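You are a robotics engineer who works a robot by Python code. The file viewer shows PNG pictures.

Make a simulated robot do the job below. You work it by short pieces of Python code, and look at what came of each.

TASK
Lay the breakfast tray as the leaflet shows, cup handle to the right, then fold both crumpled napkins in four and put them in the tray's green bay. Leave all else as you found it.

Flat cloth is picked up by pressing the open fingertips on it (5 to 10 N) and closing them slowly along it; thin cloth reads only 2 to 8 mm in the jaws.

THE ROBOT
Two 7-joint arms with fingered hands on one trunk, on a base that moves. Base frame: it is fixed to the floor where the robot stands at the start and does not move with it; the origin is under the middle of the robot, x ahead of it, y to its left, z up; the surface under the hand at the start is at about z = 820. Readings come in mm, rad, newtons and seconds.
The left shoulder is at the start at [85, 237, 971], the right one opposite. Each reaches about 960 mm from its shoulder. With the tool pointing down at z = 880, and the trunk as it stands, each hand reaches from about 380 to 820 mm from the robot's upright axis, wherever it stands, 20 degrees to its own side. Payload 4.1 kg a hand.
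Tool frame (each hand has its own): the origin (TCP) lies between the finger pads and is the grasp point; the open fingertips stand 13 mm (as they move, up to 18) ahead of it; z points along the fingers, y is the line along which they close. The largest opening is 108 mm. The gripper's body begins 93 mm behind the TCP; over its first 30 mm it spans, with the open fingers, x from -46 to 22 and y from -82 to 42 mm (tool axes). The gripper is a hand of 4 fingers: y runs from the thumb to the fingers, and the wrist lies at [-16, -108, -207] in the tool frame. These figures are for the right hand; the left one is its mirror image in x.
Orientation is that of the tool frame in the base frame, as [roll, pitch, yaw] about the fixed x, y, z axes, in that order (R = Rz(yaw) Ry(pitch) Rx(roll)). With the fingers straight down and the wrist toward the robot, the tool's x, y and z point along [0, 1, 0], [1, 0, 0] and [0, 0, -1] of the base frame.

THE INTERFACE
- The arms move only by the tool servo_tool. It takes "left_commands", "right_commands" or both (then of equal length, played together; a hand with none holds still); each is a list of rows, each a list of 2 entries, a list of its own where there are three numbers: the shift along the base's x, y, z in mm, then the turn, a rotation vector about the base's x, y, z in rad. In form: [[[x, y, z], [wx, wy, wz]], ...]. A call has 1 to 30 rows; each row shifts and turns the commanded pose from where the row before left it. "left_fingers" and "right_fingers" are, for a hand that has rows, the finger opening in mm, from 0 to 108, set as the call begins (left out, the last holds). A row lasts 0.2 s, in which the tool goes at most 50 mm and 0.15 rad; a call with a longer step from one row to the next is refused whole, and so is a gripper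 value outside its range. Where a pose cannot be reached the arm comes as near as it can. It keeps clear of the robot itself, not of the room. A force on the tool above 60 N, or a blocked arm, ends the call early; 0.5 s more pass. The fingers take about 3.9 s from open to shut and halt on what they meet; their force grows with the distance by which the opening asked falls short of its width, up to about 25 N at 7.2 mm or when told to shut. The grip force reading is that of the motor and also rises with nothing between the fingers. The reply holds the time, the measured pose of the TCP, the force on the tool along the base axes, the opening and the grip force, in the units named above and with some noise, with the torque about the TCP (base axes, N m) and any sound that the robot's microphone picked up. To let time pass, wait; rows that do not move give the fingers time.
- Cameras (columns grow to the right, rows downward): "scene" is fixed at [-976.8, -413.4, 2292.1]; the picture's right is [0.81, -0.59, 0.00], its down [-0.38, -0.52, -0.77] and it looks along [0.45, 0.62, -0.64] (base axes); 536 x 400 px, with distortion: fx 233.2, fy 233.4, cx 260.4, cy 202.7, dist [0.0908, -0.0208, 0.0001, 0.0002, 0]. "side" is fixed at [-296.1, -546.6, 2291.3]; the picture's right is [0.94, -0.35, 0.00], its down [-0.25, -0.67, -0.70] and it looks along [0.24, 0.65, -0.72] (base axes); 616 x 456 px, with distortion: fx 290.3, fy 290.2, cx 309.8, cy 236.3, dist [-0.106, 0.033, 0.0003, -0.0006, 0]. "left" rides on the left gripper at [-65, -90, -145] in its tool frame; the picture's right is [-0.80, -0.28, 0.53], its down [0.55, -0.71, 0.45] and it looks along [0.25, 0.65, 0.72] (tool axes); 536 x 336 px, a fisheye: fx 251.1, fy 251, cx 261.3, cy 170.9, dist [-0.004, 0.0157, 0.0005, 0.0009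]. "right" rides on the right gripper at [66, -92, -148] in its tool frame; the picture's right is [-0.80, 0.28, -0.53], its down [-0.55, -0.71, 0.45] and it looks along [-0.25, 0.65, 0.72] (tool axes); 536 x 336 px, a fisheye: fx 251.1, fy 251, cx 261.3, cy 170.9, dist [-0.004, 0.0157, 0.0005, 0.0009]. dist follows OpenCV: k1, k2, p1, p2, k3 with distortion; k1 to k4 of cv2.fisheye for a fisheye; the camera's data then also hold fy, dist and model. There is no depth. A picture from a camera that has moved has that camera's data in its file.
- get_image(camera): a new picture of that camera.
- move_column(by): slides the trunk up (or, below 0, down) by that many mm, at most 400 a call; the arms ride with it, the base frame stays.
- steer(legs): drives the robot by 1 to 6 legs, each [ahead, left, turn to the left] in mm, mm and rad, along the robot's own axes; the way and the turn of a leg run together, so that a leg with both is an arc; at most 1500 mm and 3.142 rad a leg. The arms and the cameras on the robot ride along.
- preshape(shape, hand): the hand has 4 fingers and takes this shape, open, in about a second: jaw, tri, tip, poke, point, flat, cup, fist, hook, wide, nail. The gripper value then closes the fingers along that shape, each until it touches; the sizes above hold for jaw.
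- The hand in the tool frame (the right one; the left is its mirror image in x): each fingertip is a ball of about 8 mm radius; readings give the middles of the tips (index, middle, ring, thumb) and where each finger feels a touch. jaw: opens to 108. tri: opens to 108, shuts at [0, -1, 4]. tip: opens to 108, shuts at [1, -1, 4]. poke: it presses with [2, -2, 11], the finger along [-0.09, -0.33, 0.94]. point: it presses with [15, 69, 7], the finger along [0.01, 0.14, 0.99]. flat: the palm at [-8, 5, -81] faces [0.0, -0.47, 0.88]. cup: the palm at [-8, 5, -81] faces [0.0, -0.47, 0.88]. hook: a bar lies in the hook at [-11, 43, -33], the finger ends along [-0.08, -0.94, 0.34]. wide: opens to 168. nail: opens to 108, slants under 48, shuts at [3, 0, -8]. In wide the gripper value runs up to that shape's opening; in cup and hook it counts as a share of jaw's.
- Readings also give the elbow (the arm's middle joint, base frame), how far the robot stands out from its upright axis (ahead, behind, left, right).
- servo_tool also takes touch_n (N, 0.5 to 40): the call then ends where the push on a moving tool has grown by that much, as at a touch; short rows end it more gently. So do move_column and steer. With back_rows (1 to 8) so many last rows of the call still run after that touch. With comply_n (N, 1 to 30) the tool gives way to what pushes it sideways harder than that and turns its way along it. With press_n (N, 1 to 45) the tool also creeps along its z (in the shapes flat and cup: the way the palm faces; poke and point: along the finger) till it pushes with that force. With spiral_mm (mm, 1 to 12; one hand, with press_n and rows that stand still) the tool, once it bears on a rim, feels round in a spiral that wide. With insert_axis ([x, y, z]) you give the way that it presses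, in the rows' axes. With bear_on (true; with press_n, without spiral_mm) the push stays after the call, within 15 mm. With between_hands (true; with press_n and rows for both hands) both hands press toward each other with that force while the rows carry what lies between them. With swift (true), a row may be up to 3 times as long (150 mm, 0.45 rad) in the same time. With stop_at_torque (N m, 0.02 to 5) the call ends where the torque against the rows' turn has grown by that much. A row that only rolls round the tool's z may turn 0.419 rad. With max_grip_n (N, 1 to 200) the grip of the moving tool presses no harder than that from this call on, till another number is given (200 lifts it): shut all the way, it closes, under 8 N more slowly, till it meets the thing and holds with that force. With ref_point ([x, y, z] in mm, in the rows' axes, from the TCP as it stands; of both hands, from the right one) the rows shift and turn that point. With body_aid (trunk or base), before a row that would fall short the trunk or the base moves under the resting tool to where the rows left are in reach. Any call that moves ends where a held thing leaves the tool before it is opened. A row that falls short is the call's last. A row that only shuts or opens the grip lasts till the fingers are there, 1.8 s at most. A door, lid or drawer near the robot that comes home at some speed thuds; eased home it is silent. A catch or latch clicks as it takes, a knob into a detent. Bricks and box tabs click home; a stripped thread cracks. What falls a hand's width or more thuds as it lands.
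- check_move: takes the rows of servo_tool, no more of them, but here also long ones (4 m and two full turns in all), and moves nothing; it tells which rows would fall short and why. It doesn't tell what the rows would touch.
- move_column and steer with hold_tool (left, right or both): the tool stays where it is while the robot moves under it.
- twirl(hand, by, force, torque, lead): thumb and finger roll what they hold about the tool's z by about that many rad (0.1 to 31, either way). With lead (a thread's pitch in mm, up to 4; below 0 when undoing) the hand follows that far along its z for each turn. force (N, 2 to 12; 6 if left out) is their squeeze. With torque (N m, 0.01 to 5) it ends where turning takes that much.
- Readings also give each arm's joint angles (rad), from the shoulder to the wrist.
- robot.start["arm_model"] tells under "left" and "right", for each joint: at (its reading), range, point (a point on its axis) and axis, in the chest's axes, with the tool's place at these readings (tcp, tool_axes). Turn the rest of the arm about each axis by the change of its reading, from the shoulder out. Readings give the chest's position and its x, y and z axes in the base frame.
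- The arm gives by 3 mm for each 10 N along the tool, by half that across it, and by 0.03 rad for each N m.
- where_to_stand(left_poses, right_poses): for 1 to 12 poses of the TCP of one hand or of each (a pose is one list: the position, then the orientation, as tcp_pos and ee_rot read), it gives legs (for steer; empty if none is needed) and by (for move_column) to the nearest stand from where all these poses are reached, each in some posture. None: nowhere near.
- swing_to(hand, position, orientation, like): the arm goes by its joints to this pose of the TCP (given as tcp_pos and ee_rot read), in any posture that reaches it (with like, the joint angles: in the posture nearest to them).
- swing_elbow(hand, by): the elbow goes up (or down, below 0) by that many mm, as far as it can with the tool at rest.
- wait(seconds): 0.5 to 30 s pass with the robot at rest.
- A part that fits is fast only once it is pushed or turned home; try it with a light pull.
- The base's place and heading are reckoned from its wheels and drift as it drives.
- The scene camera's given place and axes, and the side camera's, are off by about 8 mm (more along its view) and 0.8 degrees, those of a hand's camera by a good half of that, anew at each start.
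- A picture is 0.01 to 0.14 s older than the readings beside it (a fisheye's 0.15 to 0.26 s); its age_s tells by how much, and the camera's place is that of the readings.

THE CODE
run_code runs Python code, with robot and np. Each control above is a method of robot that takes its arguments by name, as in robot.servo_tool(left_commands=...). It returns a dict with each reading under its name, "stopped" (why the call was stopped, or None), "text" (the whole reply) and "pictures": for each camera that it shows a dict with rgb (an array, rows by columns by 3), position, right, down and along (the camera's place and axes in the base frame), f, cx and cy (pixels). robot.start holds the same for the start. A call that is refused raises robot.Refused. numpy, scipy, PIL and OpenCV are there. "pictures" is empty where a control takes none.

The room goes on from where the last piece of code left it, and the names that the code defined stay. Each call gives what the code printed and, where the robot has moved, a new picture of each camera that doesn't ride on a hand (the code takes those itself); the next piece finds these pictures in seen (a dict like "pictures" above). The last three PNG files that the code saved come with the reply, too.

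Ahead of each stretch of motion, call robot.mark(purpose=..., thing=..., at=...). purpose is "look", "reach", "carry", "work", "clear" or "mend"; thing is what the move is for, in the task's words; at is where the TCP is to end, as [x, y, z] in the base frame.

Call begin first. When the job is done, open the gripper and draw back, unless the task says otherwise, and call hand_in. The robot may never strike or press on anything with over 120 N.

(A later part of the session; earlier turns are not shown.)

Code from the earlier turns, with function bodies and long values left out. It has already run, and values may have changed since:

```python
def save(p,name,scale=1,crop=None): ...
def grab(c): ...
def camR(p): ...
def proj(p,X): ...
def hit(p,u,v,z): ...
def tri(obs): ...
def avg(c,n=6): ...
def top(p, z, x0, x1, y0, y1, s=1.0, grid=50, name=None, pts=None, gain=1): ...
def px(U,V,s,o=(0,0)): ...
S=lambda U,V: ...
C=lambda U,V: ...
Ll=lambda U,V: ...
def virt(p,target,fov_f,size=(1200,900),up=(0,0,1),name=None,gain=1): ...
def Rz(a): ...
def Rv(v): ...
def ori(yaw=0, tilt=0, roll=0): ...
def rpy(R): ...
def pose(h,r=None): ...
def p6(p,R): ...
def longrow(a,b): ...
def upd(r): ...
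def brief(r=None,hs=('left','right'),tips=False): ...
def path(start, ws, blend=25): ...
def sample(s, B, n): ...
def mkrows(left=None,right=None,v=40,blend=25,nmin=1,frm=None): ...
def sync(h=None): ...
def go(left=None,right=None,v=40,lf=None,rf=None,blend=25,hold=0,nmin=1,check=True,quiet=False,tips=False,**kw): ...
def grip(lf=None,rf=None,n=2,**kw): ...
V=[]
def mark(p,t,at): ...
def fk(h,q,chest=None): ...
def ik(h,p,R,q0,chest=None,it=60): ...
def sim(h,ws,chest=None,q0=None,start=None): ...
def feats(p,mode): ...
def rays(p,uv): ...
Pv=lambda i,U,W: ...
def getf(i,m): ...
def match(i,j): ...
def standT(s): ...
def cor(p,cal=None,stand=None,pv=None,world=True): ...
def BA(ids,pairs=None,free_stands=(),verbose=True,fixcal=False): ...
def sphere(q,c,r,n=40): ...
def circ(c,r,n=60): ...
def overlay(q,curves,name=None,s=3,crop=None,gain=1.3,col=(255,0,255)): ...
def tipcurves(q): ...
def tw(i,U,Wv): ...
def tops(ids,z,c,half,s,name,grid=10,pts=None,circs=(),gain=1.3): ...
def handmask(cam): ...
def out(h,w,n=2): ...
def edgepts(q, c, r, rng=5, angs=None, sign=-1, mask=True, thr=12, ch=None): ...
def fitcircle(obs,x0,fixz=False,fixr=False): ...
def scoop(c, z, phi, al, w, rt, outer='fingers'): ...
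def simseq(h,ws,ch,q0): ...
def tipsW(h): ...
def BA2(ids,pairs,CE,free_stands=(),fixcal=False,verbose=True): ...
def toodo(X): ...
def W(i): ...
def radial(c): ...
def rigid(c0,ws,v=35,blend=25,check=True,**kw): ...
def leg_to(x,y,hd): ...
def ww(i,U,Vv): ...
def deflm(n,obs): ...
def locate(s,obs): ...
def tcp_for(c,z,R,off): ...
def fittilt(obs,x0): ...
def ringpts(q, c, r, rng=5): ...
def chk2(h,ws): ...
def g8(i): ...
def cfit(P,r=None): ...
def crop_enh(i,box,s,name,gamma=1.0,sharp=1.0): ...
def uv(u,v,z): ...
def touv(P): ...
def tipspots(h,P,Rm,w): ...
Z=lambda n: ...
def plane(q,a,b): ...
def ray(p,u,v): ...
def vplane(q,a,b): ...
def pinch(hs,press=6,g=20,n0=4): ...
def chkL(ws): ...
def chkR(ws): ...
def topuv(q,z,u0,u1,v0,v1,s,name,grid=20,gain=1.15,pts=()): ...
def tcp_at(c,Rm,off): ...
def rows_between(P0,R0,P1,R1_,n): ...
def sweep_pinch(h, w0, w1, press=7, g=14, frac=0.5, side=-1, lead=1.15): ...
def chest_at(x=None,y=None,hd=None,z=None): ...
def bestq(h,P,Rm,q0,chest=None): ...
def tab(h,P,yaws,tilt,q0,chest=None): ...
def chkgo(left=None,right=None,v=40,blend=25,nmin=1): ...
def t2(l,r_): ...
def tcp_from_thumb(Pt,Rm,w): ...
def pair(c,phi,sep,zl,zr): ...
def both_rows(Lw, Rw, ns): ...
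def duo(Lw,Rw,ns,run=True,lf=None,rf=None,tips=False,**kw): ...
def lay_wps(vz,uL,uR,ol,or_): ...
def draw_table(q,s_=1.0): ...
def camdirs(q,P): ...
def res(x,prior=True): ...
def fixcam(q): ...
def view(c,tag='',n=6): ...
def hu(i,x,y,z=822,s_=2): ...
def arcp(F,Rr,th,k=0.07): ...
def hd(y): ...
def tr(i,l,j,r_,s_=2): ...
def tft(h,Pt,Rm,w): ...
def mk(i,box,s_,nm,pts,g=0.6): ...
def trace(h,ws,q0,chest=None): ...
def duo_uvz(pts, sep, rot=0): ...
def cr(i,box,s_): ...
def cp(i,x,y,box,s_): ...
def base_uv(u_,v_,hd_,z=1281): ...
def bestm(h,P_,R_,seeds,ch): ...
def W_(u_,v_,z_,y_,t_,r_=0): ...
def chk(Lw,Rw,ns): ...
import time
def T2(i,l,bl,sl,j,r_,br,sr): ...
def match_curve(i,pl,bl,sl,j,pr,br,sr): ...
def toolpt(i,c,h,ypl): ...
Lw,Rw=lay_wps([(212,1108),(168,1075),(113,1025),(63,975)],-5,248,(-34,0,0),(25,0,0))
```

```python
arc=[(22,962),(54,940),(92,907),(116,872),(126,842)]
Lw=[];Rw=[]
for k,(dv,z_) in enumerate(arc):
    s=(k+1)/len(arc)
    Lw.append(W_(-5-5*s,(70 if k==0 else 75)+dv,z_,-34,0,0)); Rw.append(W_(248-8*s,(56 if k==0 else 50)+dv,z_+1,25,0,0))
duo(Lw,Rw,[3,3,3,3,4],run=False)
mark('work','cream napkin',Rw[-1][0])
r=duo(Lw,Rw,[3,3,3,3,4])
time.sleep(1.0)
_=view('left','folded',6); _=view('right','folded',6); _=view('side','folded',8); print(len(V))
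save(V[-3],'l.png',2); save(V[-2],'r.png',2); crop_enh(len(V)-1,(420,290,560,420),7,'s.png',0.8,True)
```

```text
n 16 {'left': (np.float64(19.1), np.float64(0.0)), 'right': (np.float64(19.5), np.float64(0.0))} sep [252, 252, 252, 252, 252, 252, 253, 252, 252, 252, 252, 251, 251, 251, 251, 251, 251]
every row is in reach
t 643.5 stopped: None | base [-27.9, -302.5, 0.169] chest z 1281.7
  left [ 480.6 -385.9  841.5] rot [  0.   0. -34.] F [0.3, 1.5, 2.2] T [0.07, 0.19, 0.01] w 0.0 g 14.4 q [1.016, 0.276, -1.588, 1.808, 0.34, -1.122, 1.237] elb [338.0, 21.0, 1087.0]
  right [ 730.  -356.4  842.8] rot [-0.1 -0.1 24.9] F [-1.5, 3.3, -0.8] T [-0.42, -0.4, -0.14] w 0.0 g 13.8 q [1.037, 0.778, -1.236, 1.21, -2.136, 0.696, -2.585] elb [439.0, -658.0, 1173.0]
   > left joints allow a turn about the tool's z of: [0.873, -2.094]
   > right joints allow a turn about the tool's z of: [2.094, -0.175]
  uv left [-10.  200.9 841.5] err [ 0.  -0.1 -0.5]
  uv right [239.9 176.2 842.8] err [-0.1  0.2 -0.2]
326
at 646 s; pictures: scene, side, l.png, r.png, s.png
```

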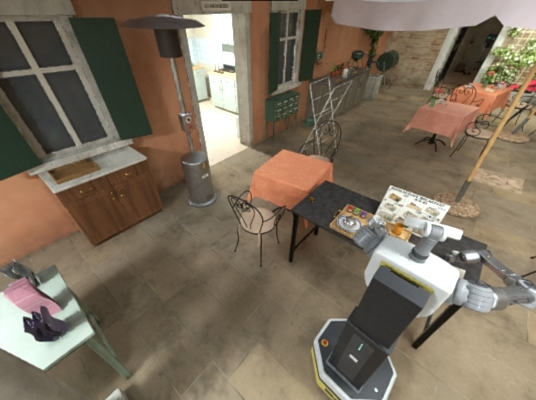

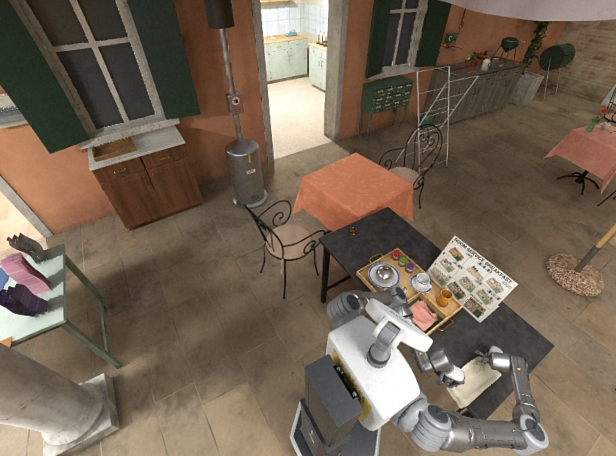

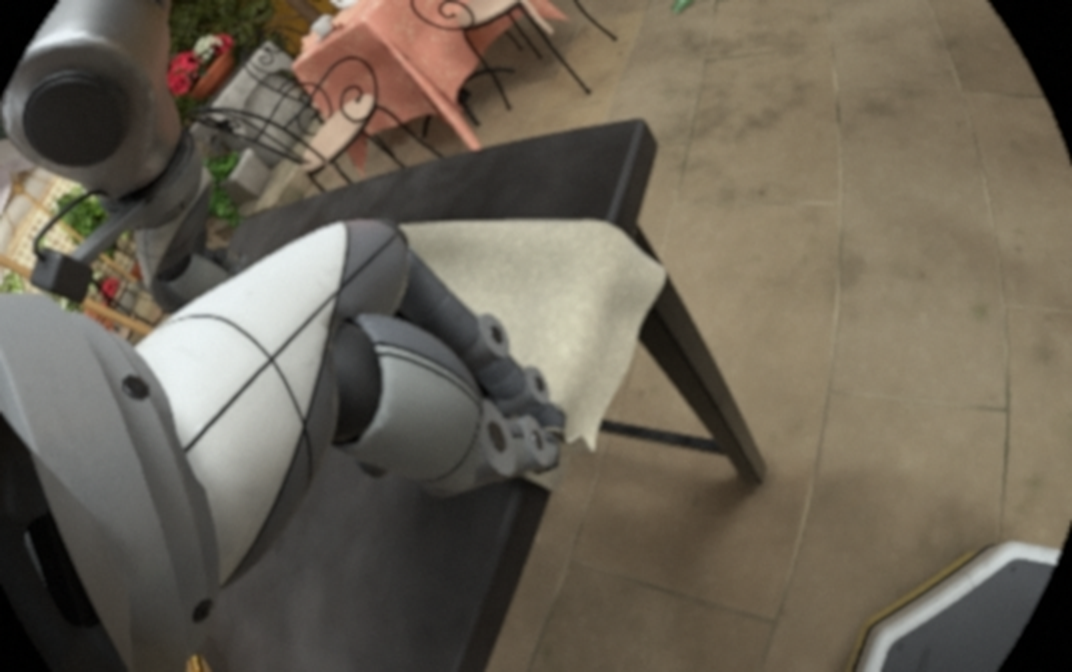

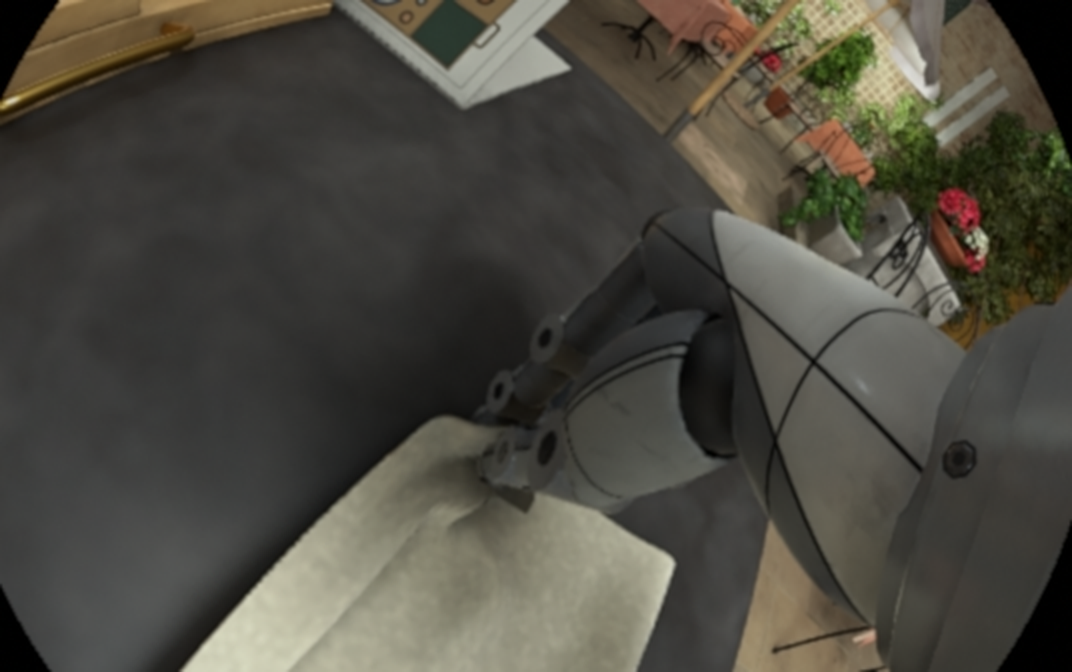

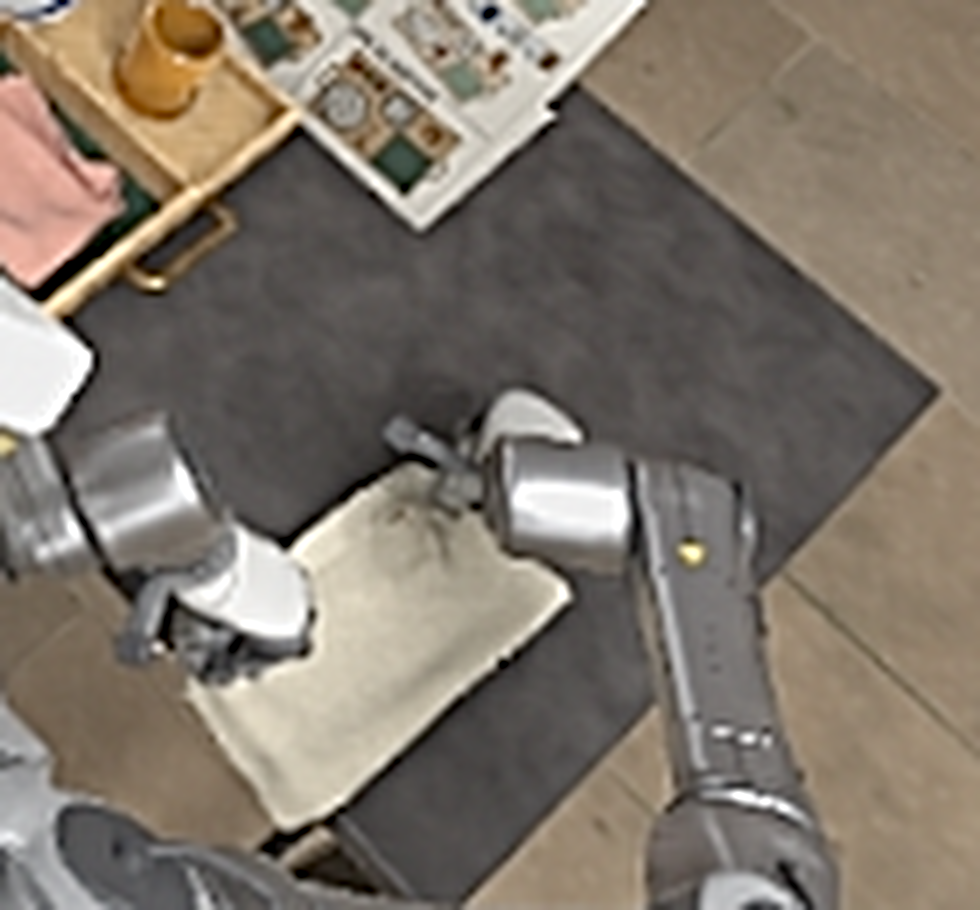

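```python
crop_enh(323,(190,90,350,260),6,'l.png',0.8,True)
crop_enh(324,(80,180,350,336),4,'r.png',0.7,True)
print('L: crease near',[hu(323,*p,z) for p,z in [((665,272),812),((665,272),820),((615,224),828),((410,225),828)]])
print('L: lower corner?',[hu(323,*p,z) for p,z in [((552,491),820),((525,479),822),((595,450),828)]])
print('L table edge',[hu(323,*p,820) for p in [(641,119),(612,210),(520,490),(460,670)]])
print('R: crease far',hu(324,675,562,826),hu(324,640,670,826),'hem',[hu(324,*p,835) for p in [(440,416),(330,515),(180,670)]],'side',hu(324,600,515,828))
```

```text
L: crease near [array([-33.9, 107.8, 812. ]), array([-37.8, 113. , 820. ]), array([ -9.4,  90.7, 828. ]), array([155.8,  77.1, 828. ])]
L: lower corner? [array([-16.3, 218.1, 820. ]), array([ -2.9, 216.7, 822. ]), array([-33.7, 198.6, 828. ])]
L table edge [array([3.0e-01, 2.8e+00, 8.2e+02]), array([5.00e-01, 7.47e+01, 8.20e+02]), array([ -1. , 221.8, 820. ]), array([ -4.3, 306. , 820. ])]
R: crease far [259.1  74.  826. ] [203.3  70.5 826. ] hem [array([231. , 204.6, 835. ]), array([177.2, 211.2, 835. ]), array([111.1, 215.4, 835. ])] side [250.4 124.8 828. ]
at 646 s; pictures: l.png, r.png
```

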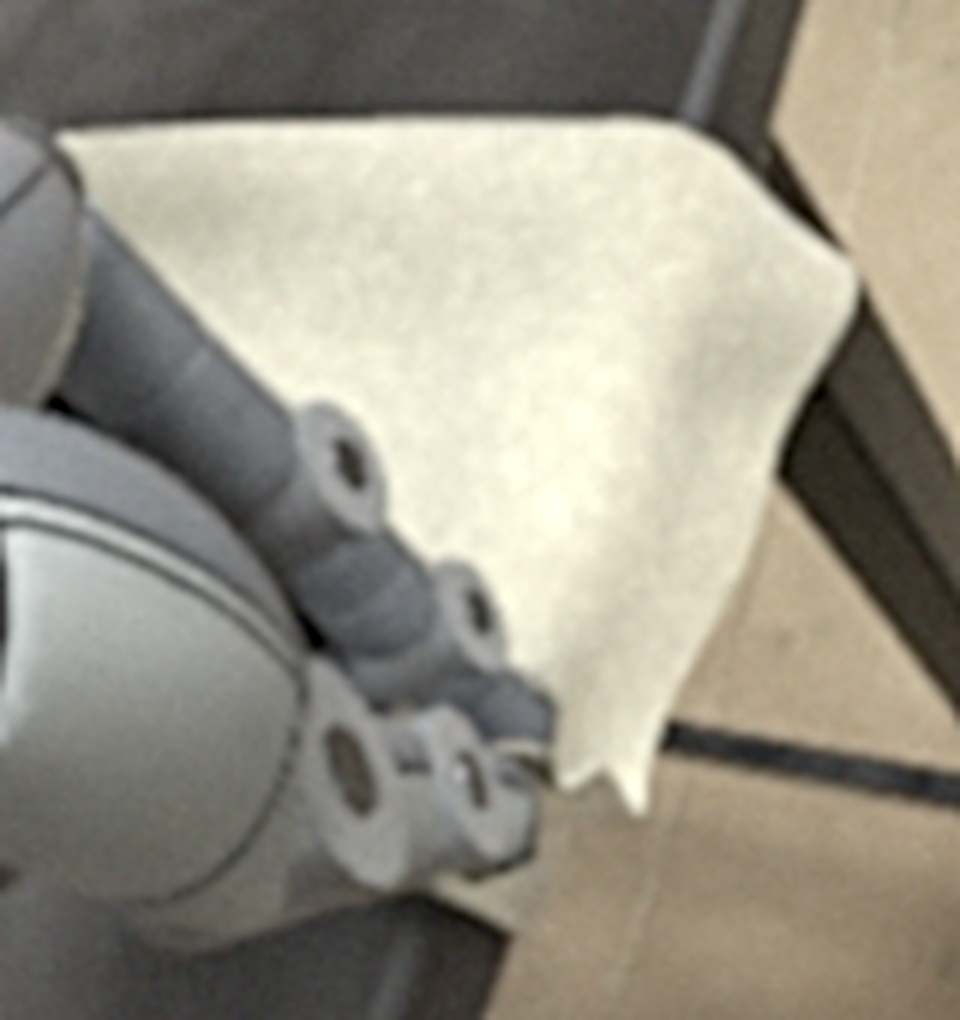

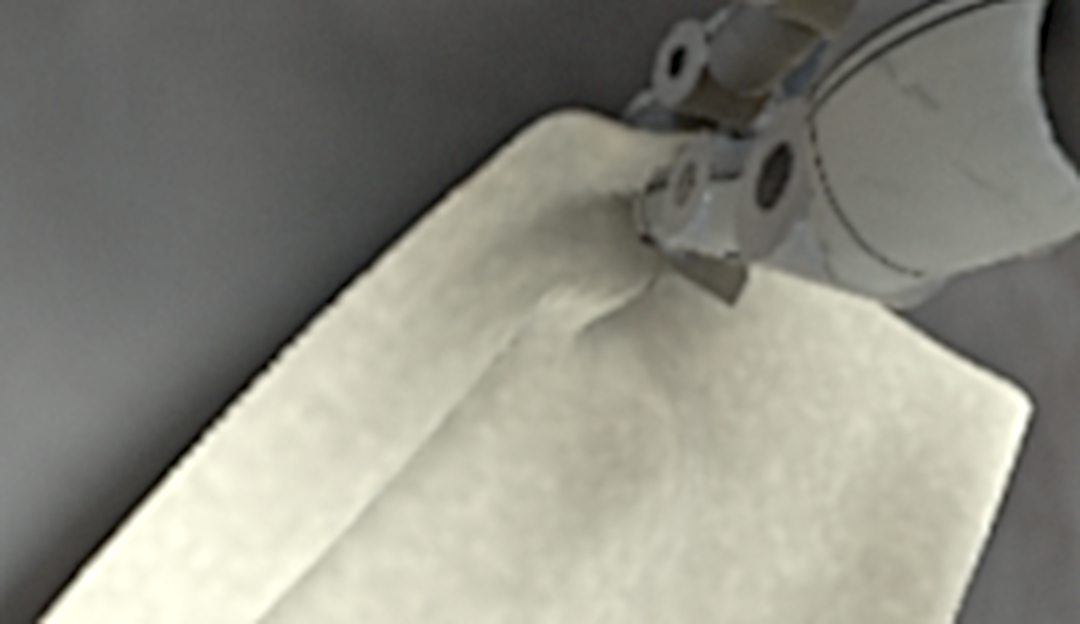

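```python
Lw=[W_(-16,207,840,-34),W_(-28,218,840,-34),W_(-40,226,862,-32,4),W_(-55,228,905,-28,10)]
Rw=[W_(254,176,841,25),W_(278,180,840,25),W_(286,180,862,25),W_(280,170,905,25)]
duo(Lw,Rw,[5,3,2,3],run=False)
mark('clear','cream napkin',Rw[-1][0])
r=duo(Lw,Rw,[5,3,2,3],lf=26,rf=26,tips=True)
time.sleep(1.0)
_=view('left','released',6); _=view('right','released',6); _=view('side','released',8); print(len(V))
save(V[-3],'l.png',2); save(V[-2],'r.png',2); crop_enh(len(V)-1,(420,290,560,420),7,'s.png',0.8,True)
```

```text
Traceback (most recent call last):
  File "code262", line 1, in <module>
    Lw=[W_(-16,207,840,-34),W_(-28,218,840,-34),W_(-40,226,862,-32,4),W_(-55,228,905,-28,10)]
        ~~^^^^^^^^^^^^^^^^^
TypeError: W_() missing 1 required positional argument: 't_'
at 646 s; pictures: none, as the robot has not moved
```

```python
def W_(u_,v_,z_,y_,t_=0,r_=0): return (uv(u_,v_,z_),ori(y_,t_,r_))
Lw=[W_(-16,207,840,-34),W_(-28,218,840,-34),W_(-40,226,862,-32,4),W_(-55,228,905,-28,10)]
Rw=[W_(254,176,841,25),W_(278,180,840,25),W_(286,180,862,25),W_(280,170,905,25)]
duo(Lw,Rw,[5,3,2,3],run=False)
mark('clear','cream napkin',Rw[-1][0])
r=duo(Lw,Rw,[5,3,2,3],lf=26,rf=26,tips=True)
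time.sleep(1.0)
_=view('left','released',6); _=view('right','released',6); _=view('side','released',8); print(len(V))
save(V[-3],'l.png',2); save(V[-2],'r.png',2); crop_enh(len(V)-1,(420,290,560,420),7,'s.png',0.8,True)
```

```text
n 13 {'left': (np.float64(16.4), np.float64(0.047)), 'right': (np.float64(15.7), np.float64(0.0))} sep [251, 251, 254, 258, 264, 271, 283, 298, 312, 324, 332, 337, 339, 339]
every row is in reach
t 652.7 stopped: None | base [-27.9, -302.5, 0.169] chest z 1281.1
  left [ 430.4 -369.5  905.2] rot [ -0.  -10.1 -27.9] F [1.1, 1.4, 0.8] T [0.01, 0.23, -0.26] w 27.3 g 0.1 q [0.941, 0.339, -1.593, 2.101, 0.059, -1.381, 1.405] elb [317.0, 50.0, 1068.0]
    tips [[-9.2, 19.9, 4.0], [9.1, 20.5, 3.2], [27.5, -6.7, -59.5], [1.1, -21.6, 2.7]]
  right [ 770.7 -353.6  905.2] rot [-0.1 -0.2 24.9] F [-0.8, -0.2, -0.7] T [0.2, -0.42, 0.01] w 25.5 g 0.0 q [1.131, 0.778, -1.211, 1.115, -1.977, 0.747, -2.735] elb [453.0, -646.0, 1203.0]
    tips [[9.8, 20.2, 4.7], [-8.5, 20.8, 4.4], [-26.5, -8.7, -60.1], [-1.2, -21.0, 2.6]]
   > left joints allow a turn about the tool's z of: [2.094, -0.873]
   > right joints allow a turn about the tool's z of: [1.745, 0.0]
  uv left [-55.5 227.7 905.2] err [-0.4 -0.4  0.2]
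  uv right [280.3 170.2 905.2] err [0.2 0.2 0.2]
329
at 653 s; pictures: scene, side, l.png, r.png, s.png
```

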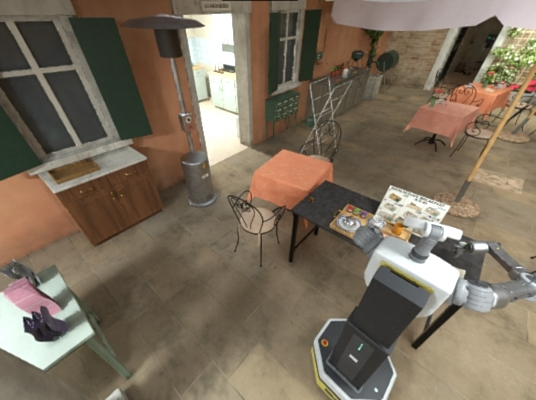

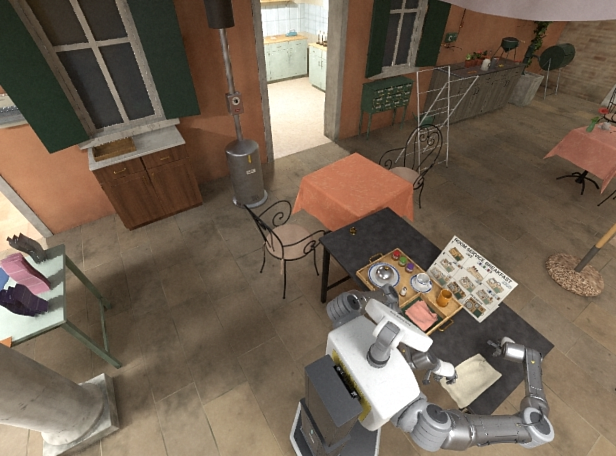

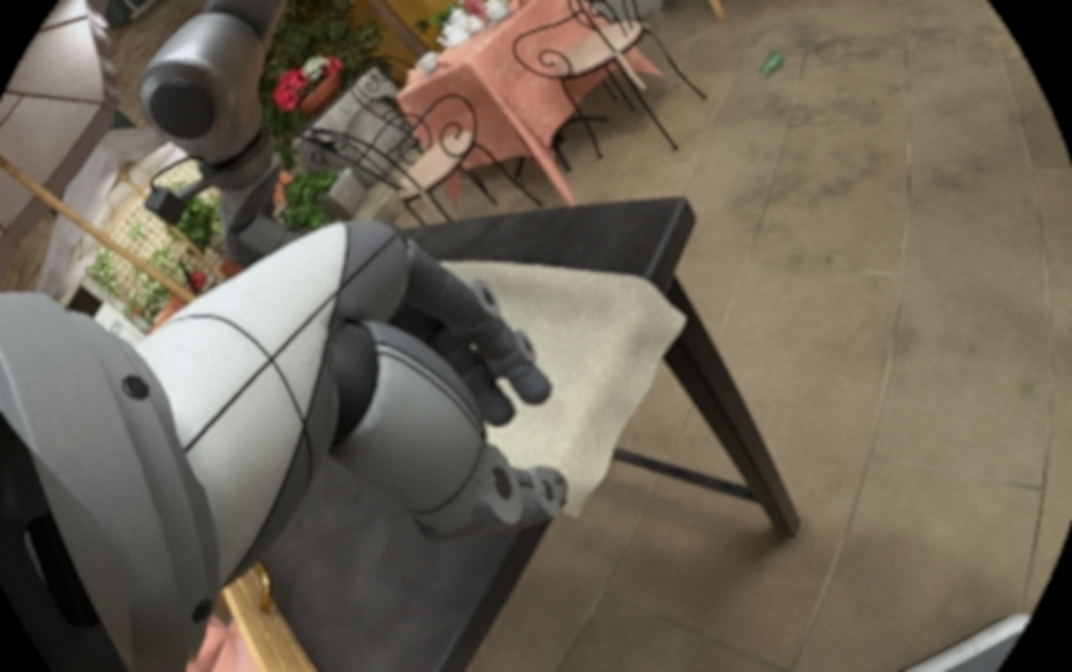

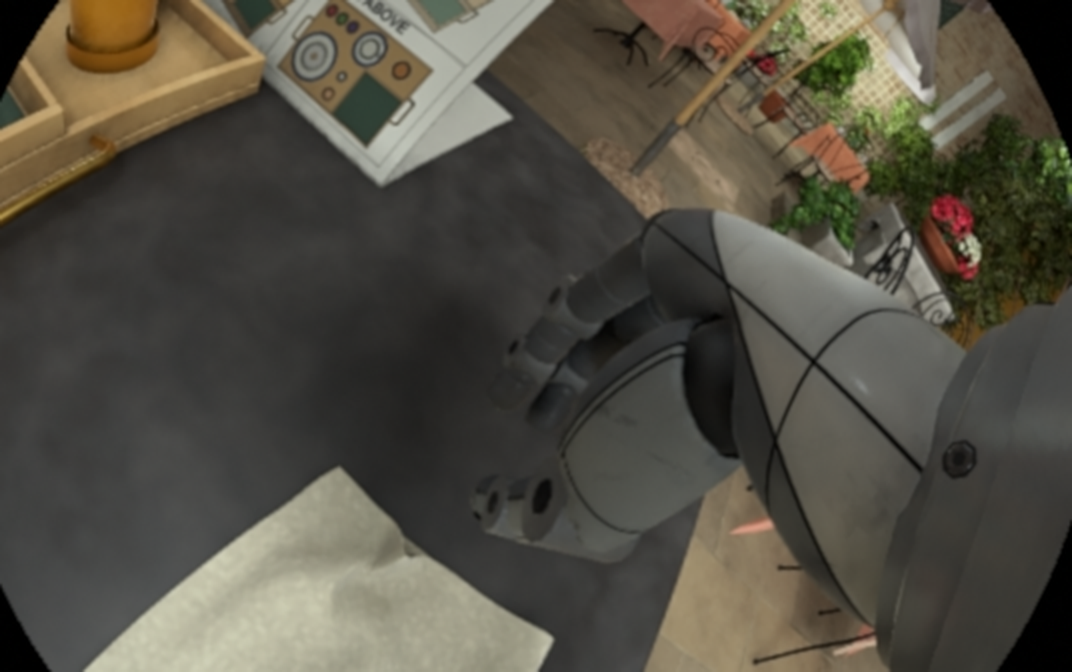

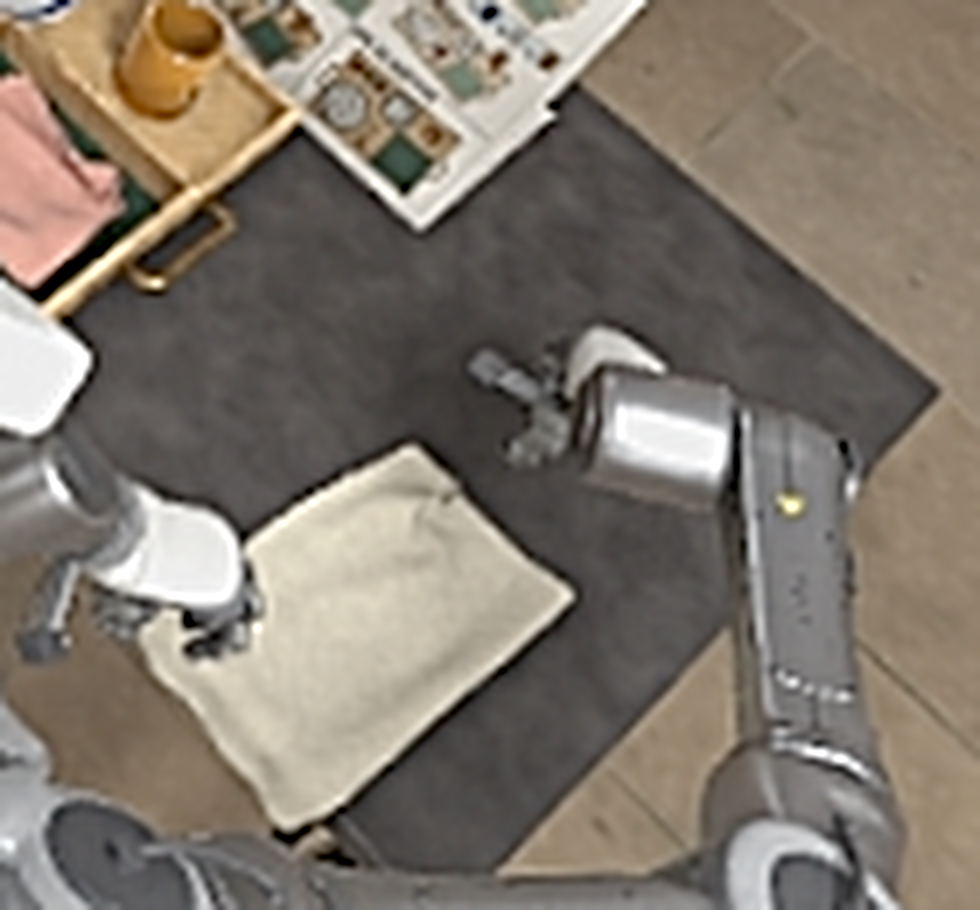

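```python
crop_enh(327,(30,220,290,336),4,'r.png',0.9,1.5)
crop_enh(326,(220,110,360,280),6,'l.png',0.9,1.5)
print('far corner',hu(327,338,467,826),'notch',hu(327,415,555,828),'crease far',hu(327,554,638,826),'hem',[hu(327,*p,826) for p in [(270,513),(180,583),(85,668)]])
print('near crease corner',tr(323,(665,272),326,(686,321)),'hem corner',[hu(326,577,517,z) for z in (800,810,820)],'side',[hu(326,*p,815) for p in [(608,470),(620,430),(650,380)]])
print('crease',hu(326,645,277,826),hu(326,445,262,826),'edge',hu(326,645,275,820),hu(326,525,528,820))
for nm,p in [('far hem',(415,445)),('near hem',(137,635)),('near crease',(285,832)),('far crease',(575,597))]:
    c=cp(328,*p,(420,290),7); print(nm,np.round(touv(hit(c[0],c[1],c[2],824)),1))
```

```text
far corner [255.7 213.5 826. ] notch [247.  160.5 828. ] crease far [256.1  73.4 826. ] hem [array([217.5, 222.2, 826. ]), array([167.4, 230.4, 826. ]), array([111.9, 236.5, 826. ])]
near crease corner (array([-21.1,  91.5, 786.2]), np.float64(0.2)) hem corner [array([-19.8, 241.7, 800. ]), array([-26.9, 242.4, 810. ]), array([-34.1, 243.1, 820. ])] side [array([-34.6, 212.1, 815. ]), array([-29.8, 187.9, 815. ]), array([-33.9, 153.8, 815. ])]
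crease [ -4.6  86.6 826. ] [247.5  71.2 826. ] edge [  1.4  80.  820. ] [ -5.8 261.3 820. ]
far hem [254.8 209.7 824. ]
near hem [-28.7 239.8 824. ]
near crease [-45.  95. 824.]
far crease [256.6  70.7 824. ]
at 653 s; pictures: r.png, l.png
```

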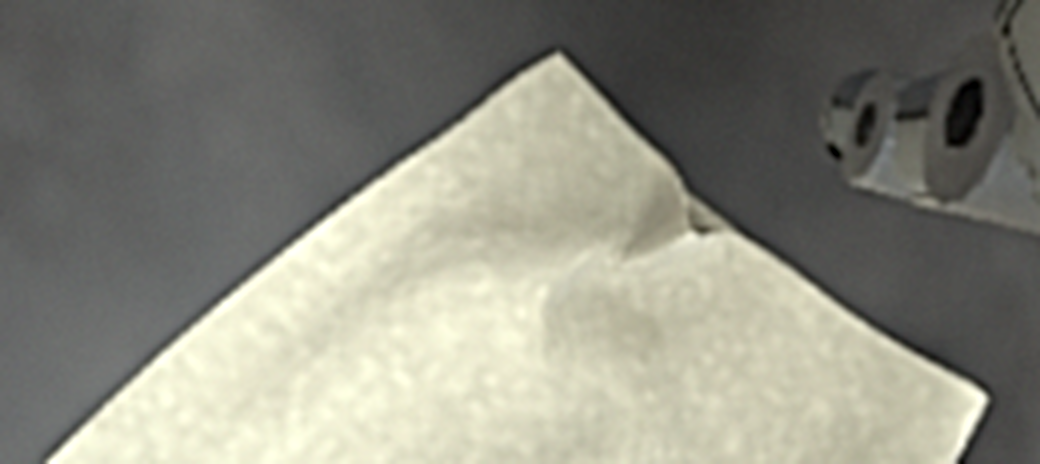

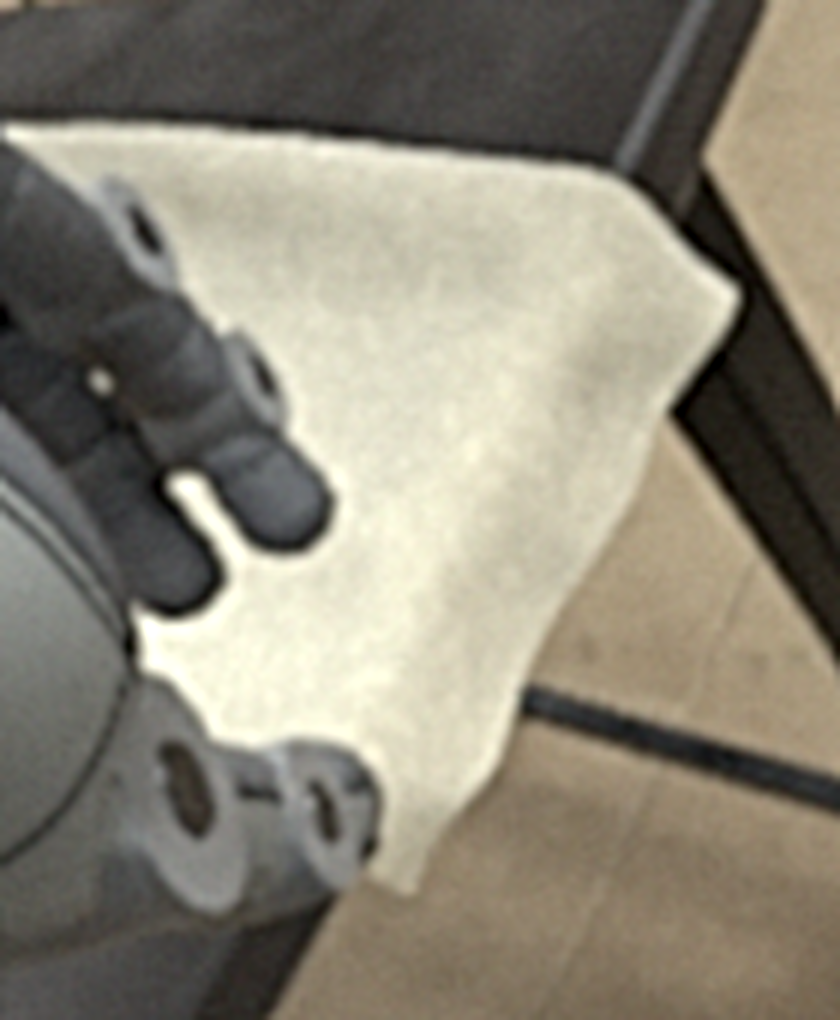

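```python
RL=ori(-13,45,0)
def TL(u_,v_,z_,w_,R_=RL): return (tft('left',uv(u_,v_,z_),R_,w_),R_)
Lw=[TL(-62,238,850,60,ori(-20,30,0)),TL(-52,234,800,60),TL(-42,232,786,60)]
Rw=[W_(262,190,890,17),W_(232,206,865,7),W_(223,209,842,4)]
for w_ in Lw: print(touv(w_[0]))
duo(Lw,Rw,[5,4,3],run=False)
L2=Lw+[TL(-13,230,787,60),TL(-13,230,826,0)]
print(chk(L2,None,[5,4,3,3,4]))
# later arc
pl=touv(L2[-1][0]); print(pl)
arcL=[W_(pl[0],v_,z_,-20,35) for v_,z_ in [(205,890),(155,938),(95,952),(57,942),(87,952),(129,940),(169,907),(193,874),(205,845)]]
print(chk(L2+arcL,None,[3,2,2,2,2]+[2]*9))
arcR=[W_(203,v_,z_,4) for v_,z_ in [(182,885),(130,932),(70,946),(32,936),(62,946),(104,934),(144,903),(168,870),(180,840)]]
print(chk(None,Rw+arcR,[3,3,3]+[2]*9))
```

```text
[-37.1 218.6 871.6]
[-30.9 220.7 829. ]
[-20.9 218.7 815. ]
n 12 {'left': (np.float64(13.8), np.float64(0.084)), 'right': (np.float64(13.3), np.float64(0.049))} sep [339, 335, 327, 317, 309, 300, 291, 280, 270, 262, 254, 248, 245]
every row is in reach
every row is in reach
[-12.  229.5 831.3]
every row is in reach
every row is in reach
at 653 s; pictures: scene, side
```

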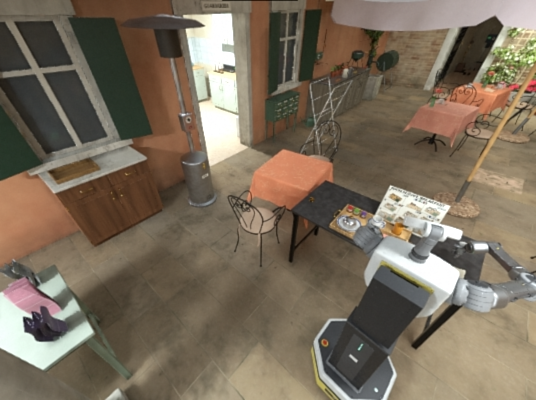

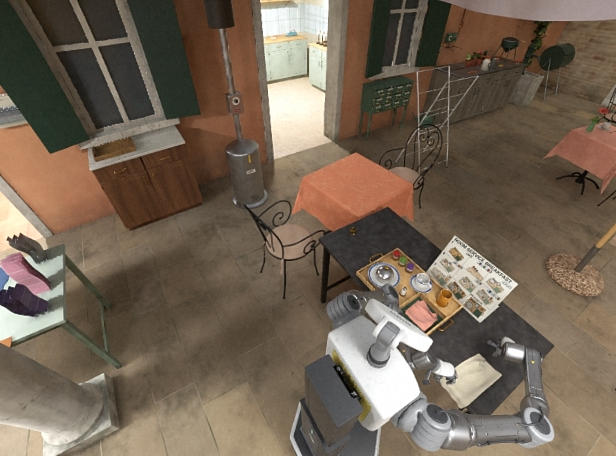

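```python
mark('mend','cream napkin',Rw[-1][0])
r=duo(Lw,Rw,[5,4,3],lf=60,rf=38,tips=True)
time.sleep(0.8)
_=view('left','regrasp',6); _=view('right','regrasp',6); print(len(V))
save(V[-2],'l.png',2); save(V[-1],'r.png',2)
for h in ('left','right'): print(h,[touv(t_) for t_ in tipsW(h)])
```

```text
t 655.7 stopped: None | base [-28.0, -302.5, 0.169] chest z 1281.5
  left [ 465.6 -370.7  815.2] rot [ -0.  -44.9 -13.1] F [-0.5, 3.2, 2.3] T [-0.01, 0.46, -0.31] w 58.0 g 0.1 q [0.649, 0.22, -1.763, 1.518, -0.922, -1.321, 1.939] elb [232.0, 16.0, 976.0]
    tips [[-10.9, 36.0, 3.6], [9.0, 37.4, 4.7], [27.5, -6.7, -59.5], [3.6, -38.0, 2.6]]
  right [ 705.7 -327.6  842.6] rot [ 0.2 -0.1  4.3] F [-0.6, 0.7, -1.7] T [-0.04, -0.14, -0.04] w 36.3 g 0.1 q [1.079, 0.707, -1.258, 1.347, -2.45, 1.009, -1.95] elb [450.0, -628.0, 1173.0]
    tips [[9.8, 25.6, 4.6], [-8.9, 27.4, 4.3], [-26.5, -8.7, -60.1], [-1.8, -27.1, 3.3]]
   > left joints allow a turn about the tool's z of: [2.443, -1.047]
   > right joints allow a turn about the tool's z of: [1.745, -0.524]
  uv left [-21.4 219.  815.2] err [-0.5  0.2  0.2]
  uv right [222.4 209.5 842.6] err [-0.7  0.4  0.6]
331
left [array([-8.000e-01,  1.971e+02,  8.381e+02]), array([  9.4, 214.3, 838.3]), array([-51.7, 263.9, 852.6]), array([-42.5, 233. , 786.5])]
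right [array([249.1, 215.6, 838.1]), array([248.3, 196.9, 838.3]), array([209.9, 184.4, 902.6]), array([195.3, 211.6, 839.3])]
at 656 s; pictures: scene, side, l.png, r.png
```

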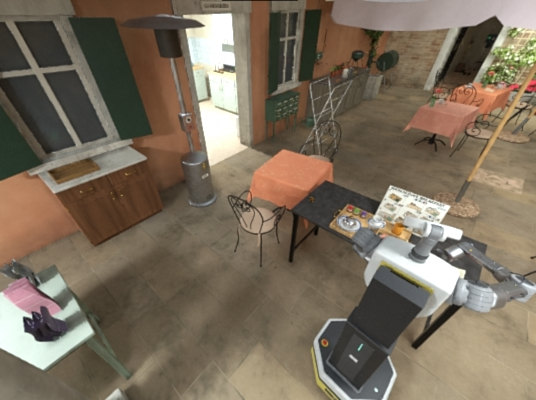

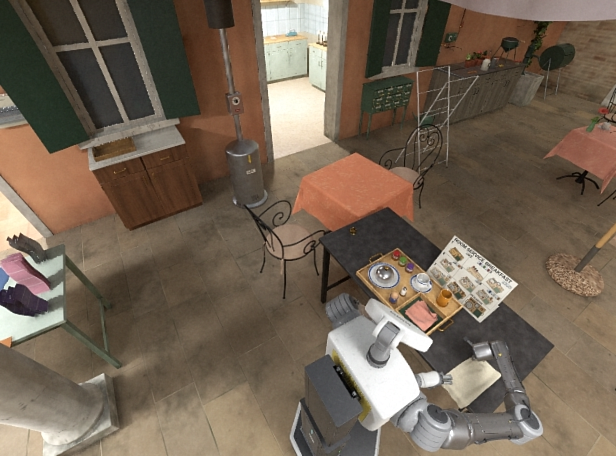

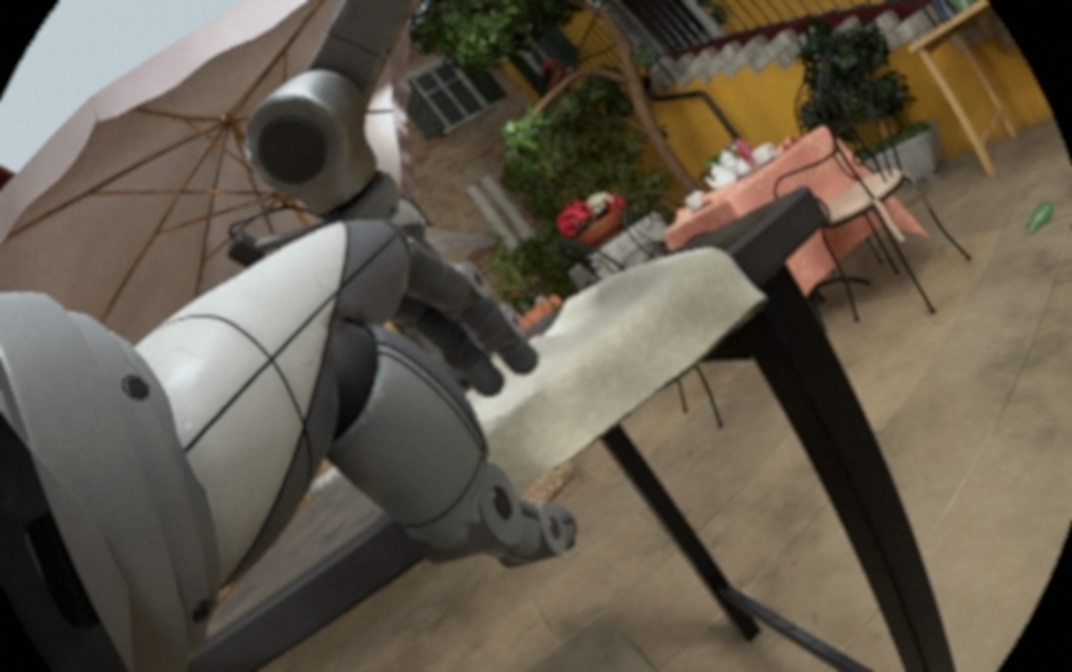

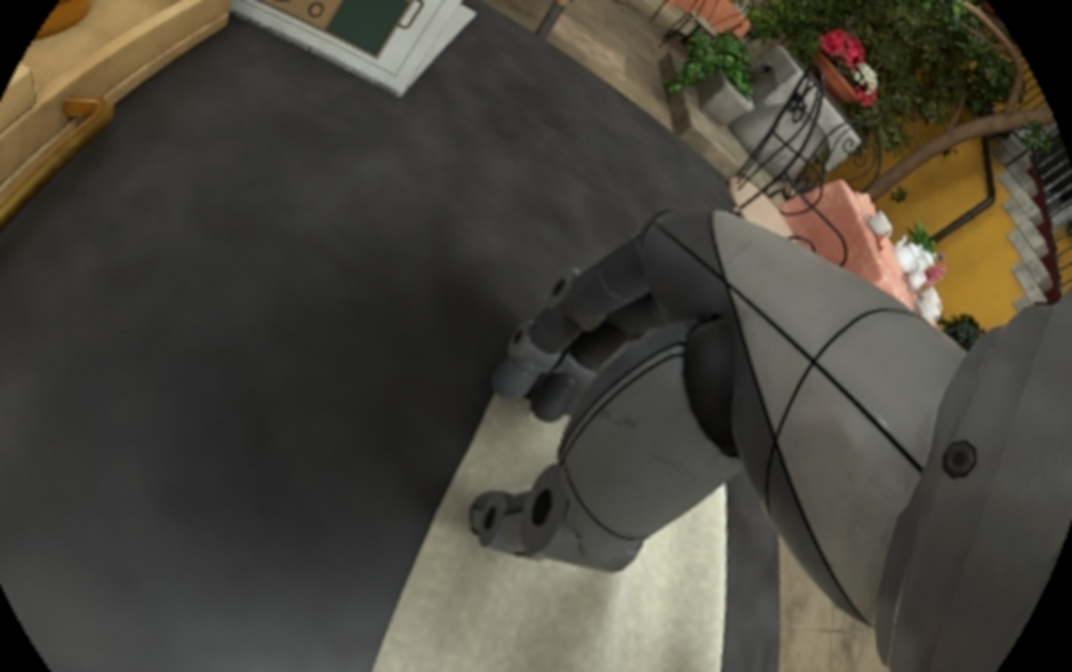

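```python
print('crease corner',tr(326,(686,321),329,(766,298)))
def mc(i,pl,j,pr):
    pr=np.array(pr,float); s=np.r_[0,np.cumsum(np.linalg.norm(np.diff(pr,axis=0),axis=1))]
    ss=np.linspace(0,s[-1],200); C=np.c_[np.interp(ss,s,pr[:,0]),np.interp(ss,s,pr[:,1])]
    for l in pl:
        es=[np.abs(tri([(V[i],(l[0]+.5)/2-.5,(l[1]+.5)/2-.5),(V[j],(c[0]+.5)/2-.5,(c[1]+.5)/2-.5)])[1]).max() for c in C]
        k=int(np.argmin(es)); print(l,np.round(C[k]),tr(i,l,j,C[k]))
mc(326,[(650,380),(620,430),(607,472),(585,497),(577,517)],329,[(766,298),(700,358),(650,398),(600,437),(555,467),(520,488),(470,520)])
crop_enh(329,(200,170,330,300),7,'l.png',0.8,1.0)
```

```text
crease corner (array([-26.8,  96.1, 793.9]), np.float64(0.6))
(650, 380) [691. 365.] (array([-17.4, 143. , 791.6]), np.float64(0.1))
(620, 430) [625. 417.] (array([-13.2, 180.6, 791.9]), np.float64(0.1))
(607, 472) [572. 455.] (array([-21.6, 209.7, 796.3]), np.float64(0.1))
(585, 497) [531. 481.] (array([-15.9, 228.6, 796.8]), np.float64(0.1))
(577, 517) [505. 498.] (array([-19. , 241.5, 799. ]), np.float64(0.1))
at 656 s; pictures: l.png
```

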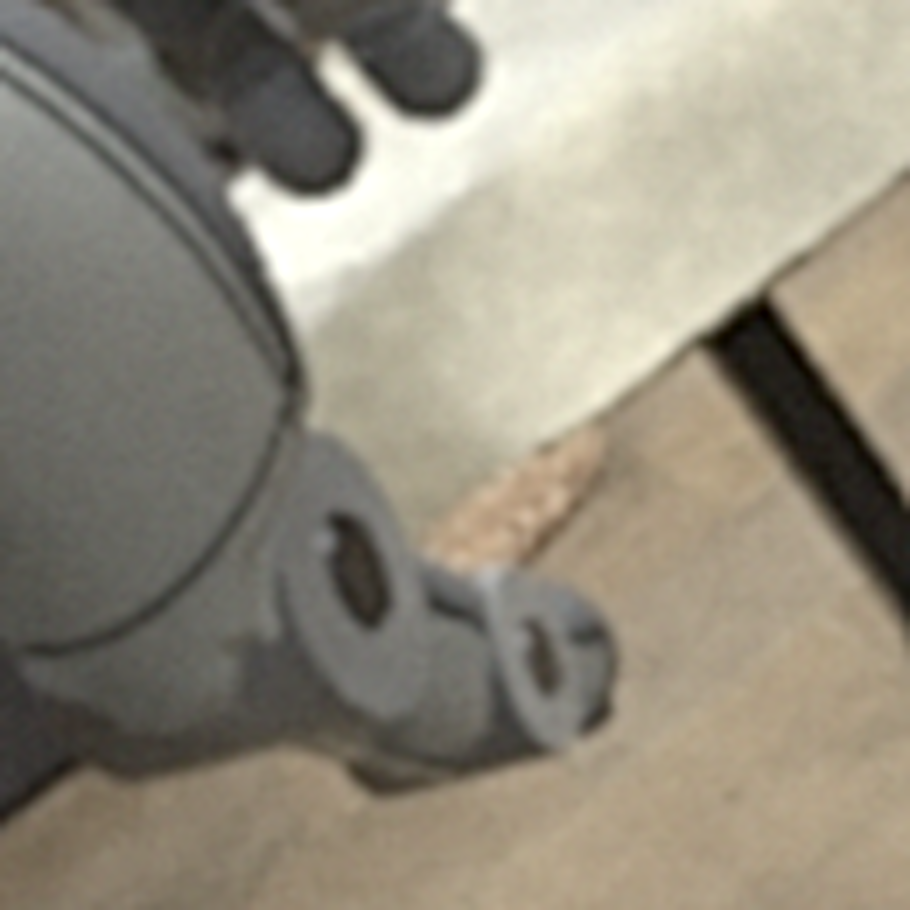

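```python
mark('mend','cream napkin',uv(211,211,830))
r=upd(robot.servo_tool(right_commands=[[[0,0,-4],[0,0,0]],[[0,0,-4],[0,0,0]]]+Z(3),press_n=6)); sync('right'); brief(r,['right'],True); print(touv(pose('right')[0]))
d_=-hd(4)*12/7
r=upd(robot.servo_tool(right_commands=[[[float(d_[0]),float(d_[1]),0],[0,0,0]]]*7+Z(3),right_fingers=0,press_n=6,max_grip_n=14)); sync('right'); brief(r,['right'],True); print(touv(pose('right')[0]))
time.sleep(0.6)
_=view('left','pinched',6); _=view('right','pinched',6); print(len(V))
save(V[-2],'l.png',2); crop_enh(len(V)-1,(170,140,380,336),5,'r.png',0.7,1.0)
```

```text
t 656.9 stopped: None | base [-27.9, -302.5, 0.169] chest z 1281.5
  right [ 706.8 -327.8  833.4] rot [ 0.2 -0.2  4.3] F [0.5, 0.6, 6.8] T [-0.13, -0.24, -0.01] w 37.4 g 0.0 q [1.07, 0.693, -1.264, 1.321, -2.459, 0.988, -1.951] elb [449.0, -625.0, 1168.0]
    tips [[9.1, 26.4, 3.8], [-9.3, 26.4, 4.4], [-26.5, -8.7, -60.1], [-1.8, -27.1, 3.3]]
   > left_mean force: [-0.3, 2.86, 2.81]
   > right_mean force: [0.29, -0.1, 9.82]
   > right joints allow a turn about the tool's z of: [1.745, -0.524]
[223.4 209.1 833.4]
t 659.4 stopped: None | base [-28.0, -302.5, 0.169] chest z 1281.5
  right [ 694.4 -327.8  833.5] rot [ 0.2 -0.1  4.3] F [-1.8, 0.3, 6.3] T [-0.01, -0.18, -0.03] w 0.0 g 14.6 q [1.063, 0.707, -1.269, 1.372, -2.475, 1.012, -1.92] elb [447.0, -630.0, 1168.0]
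    tips [[8.7, 1.7, 4.0], [-8.8, 3.2, 3.7], [-26.9, -8.4, -64.5], [1.9, -9.4, 3.1]]
   > left_mean force: [-0.37, 2.63, 3.75]
   > right_mean force: [-1.33, 0.39, 6.19]
   > right joints allow a turn about the tool's z of: [1.745, -0.524]
[211.3 211.8 833.5]
333
at 659 s; pictures: scene, side, l.png, r.png
```

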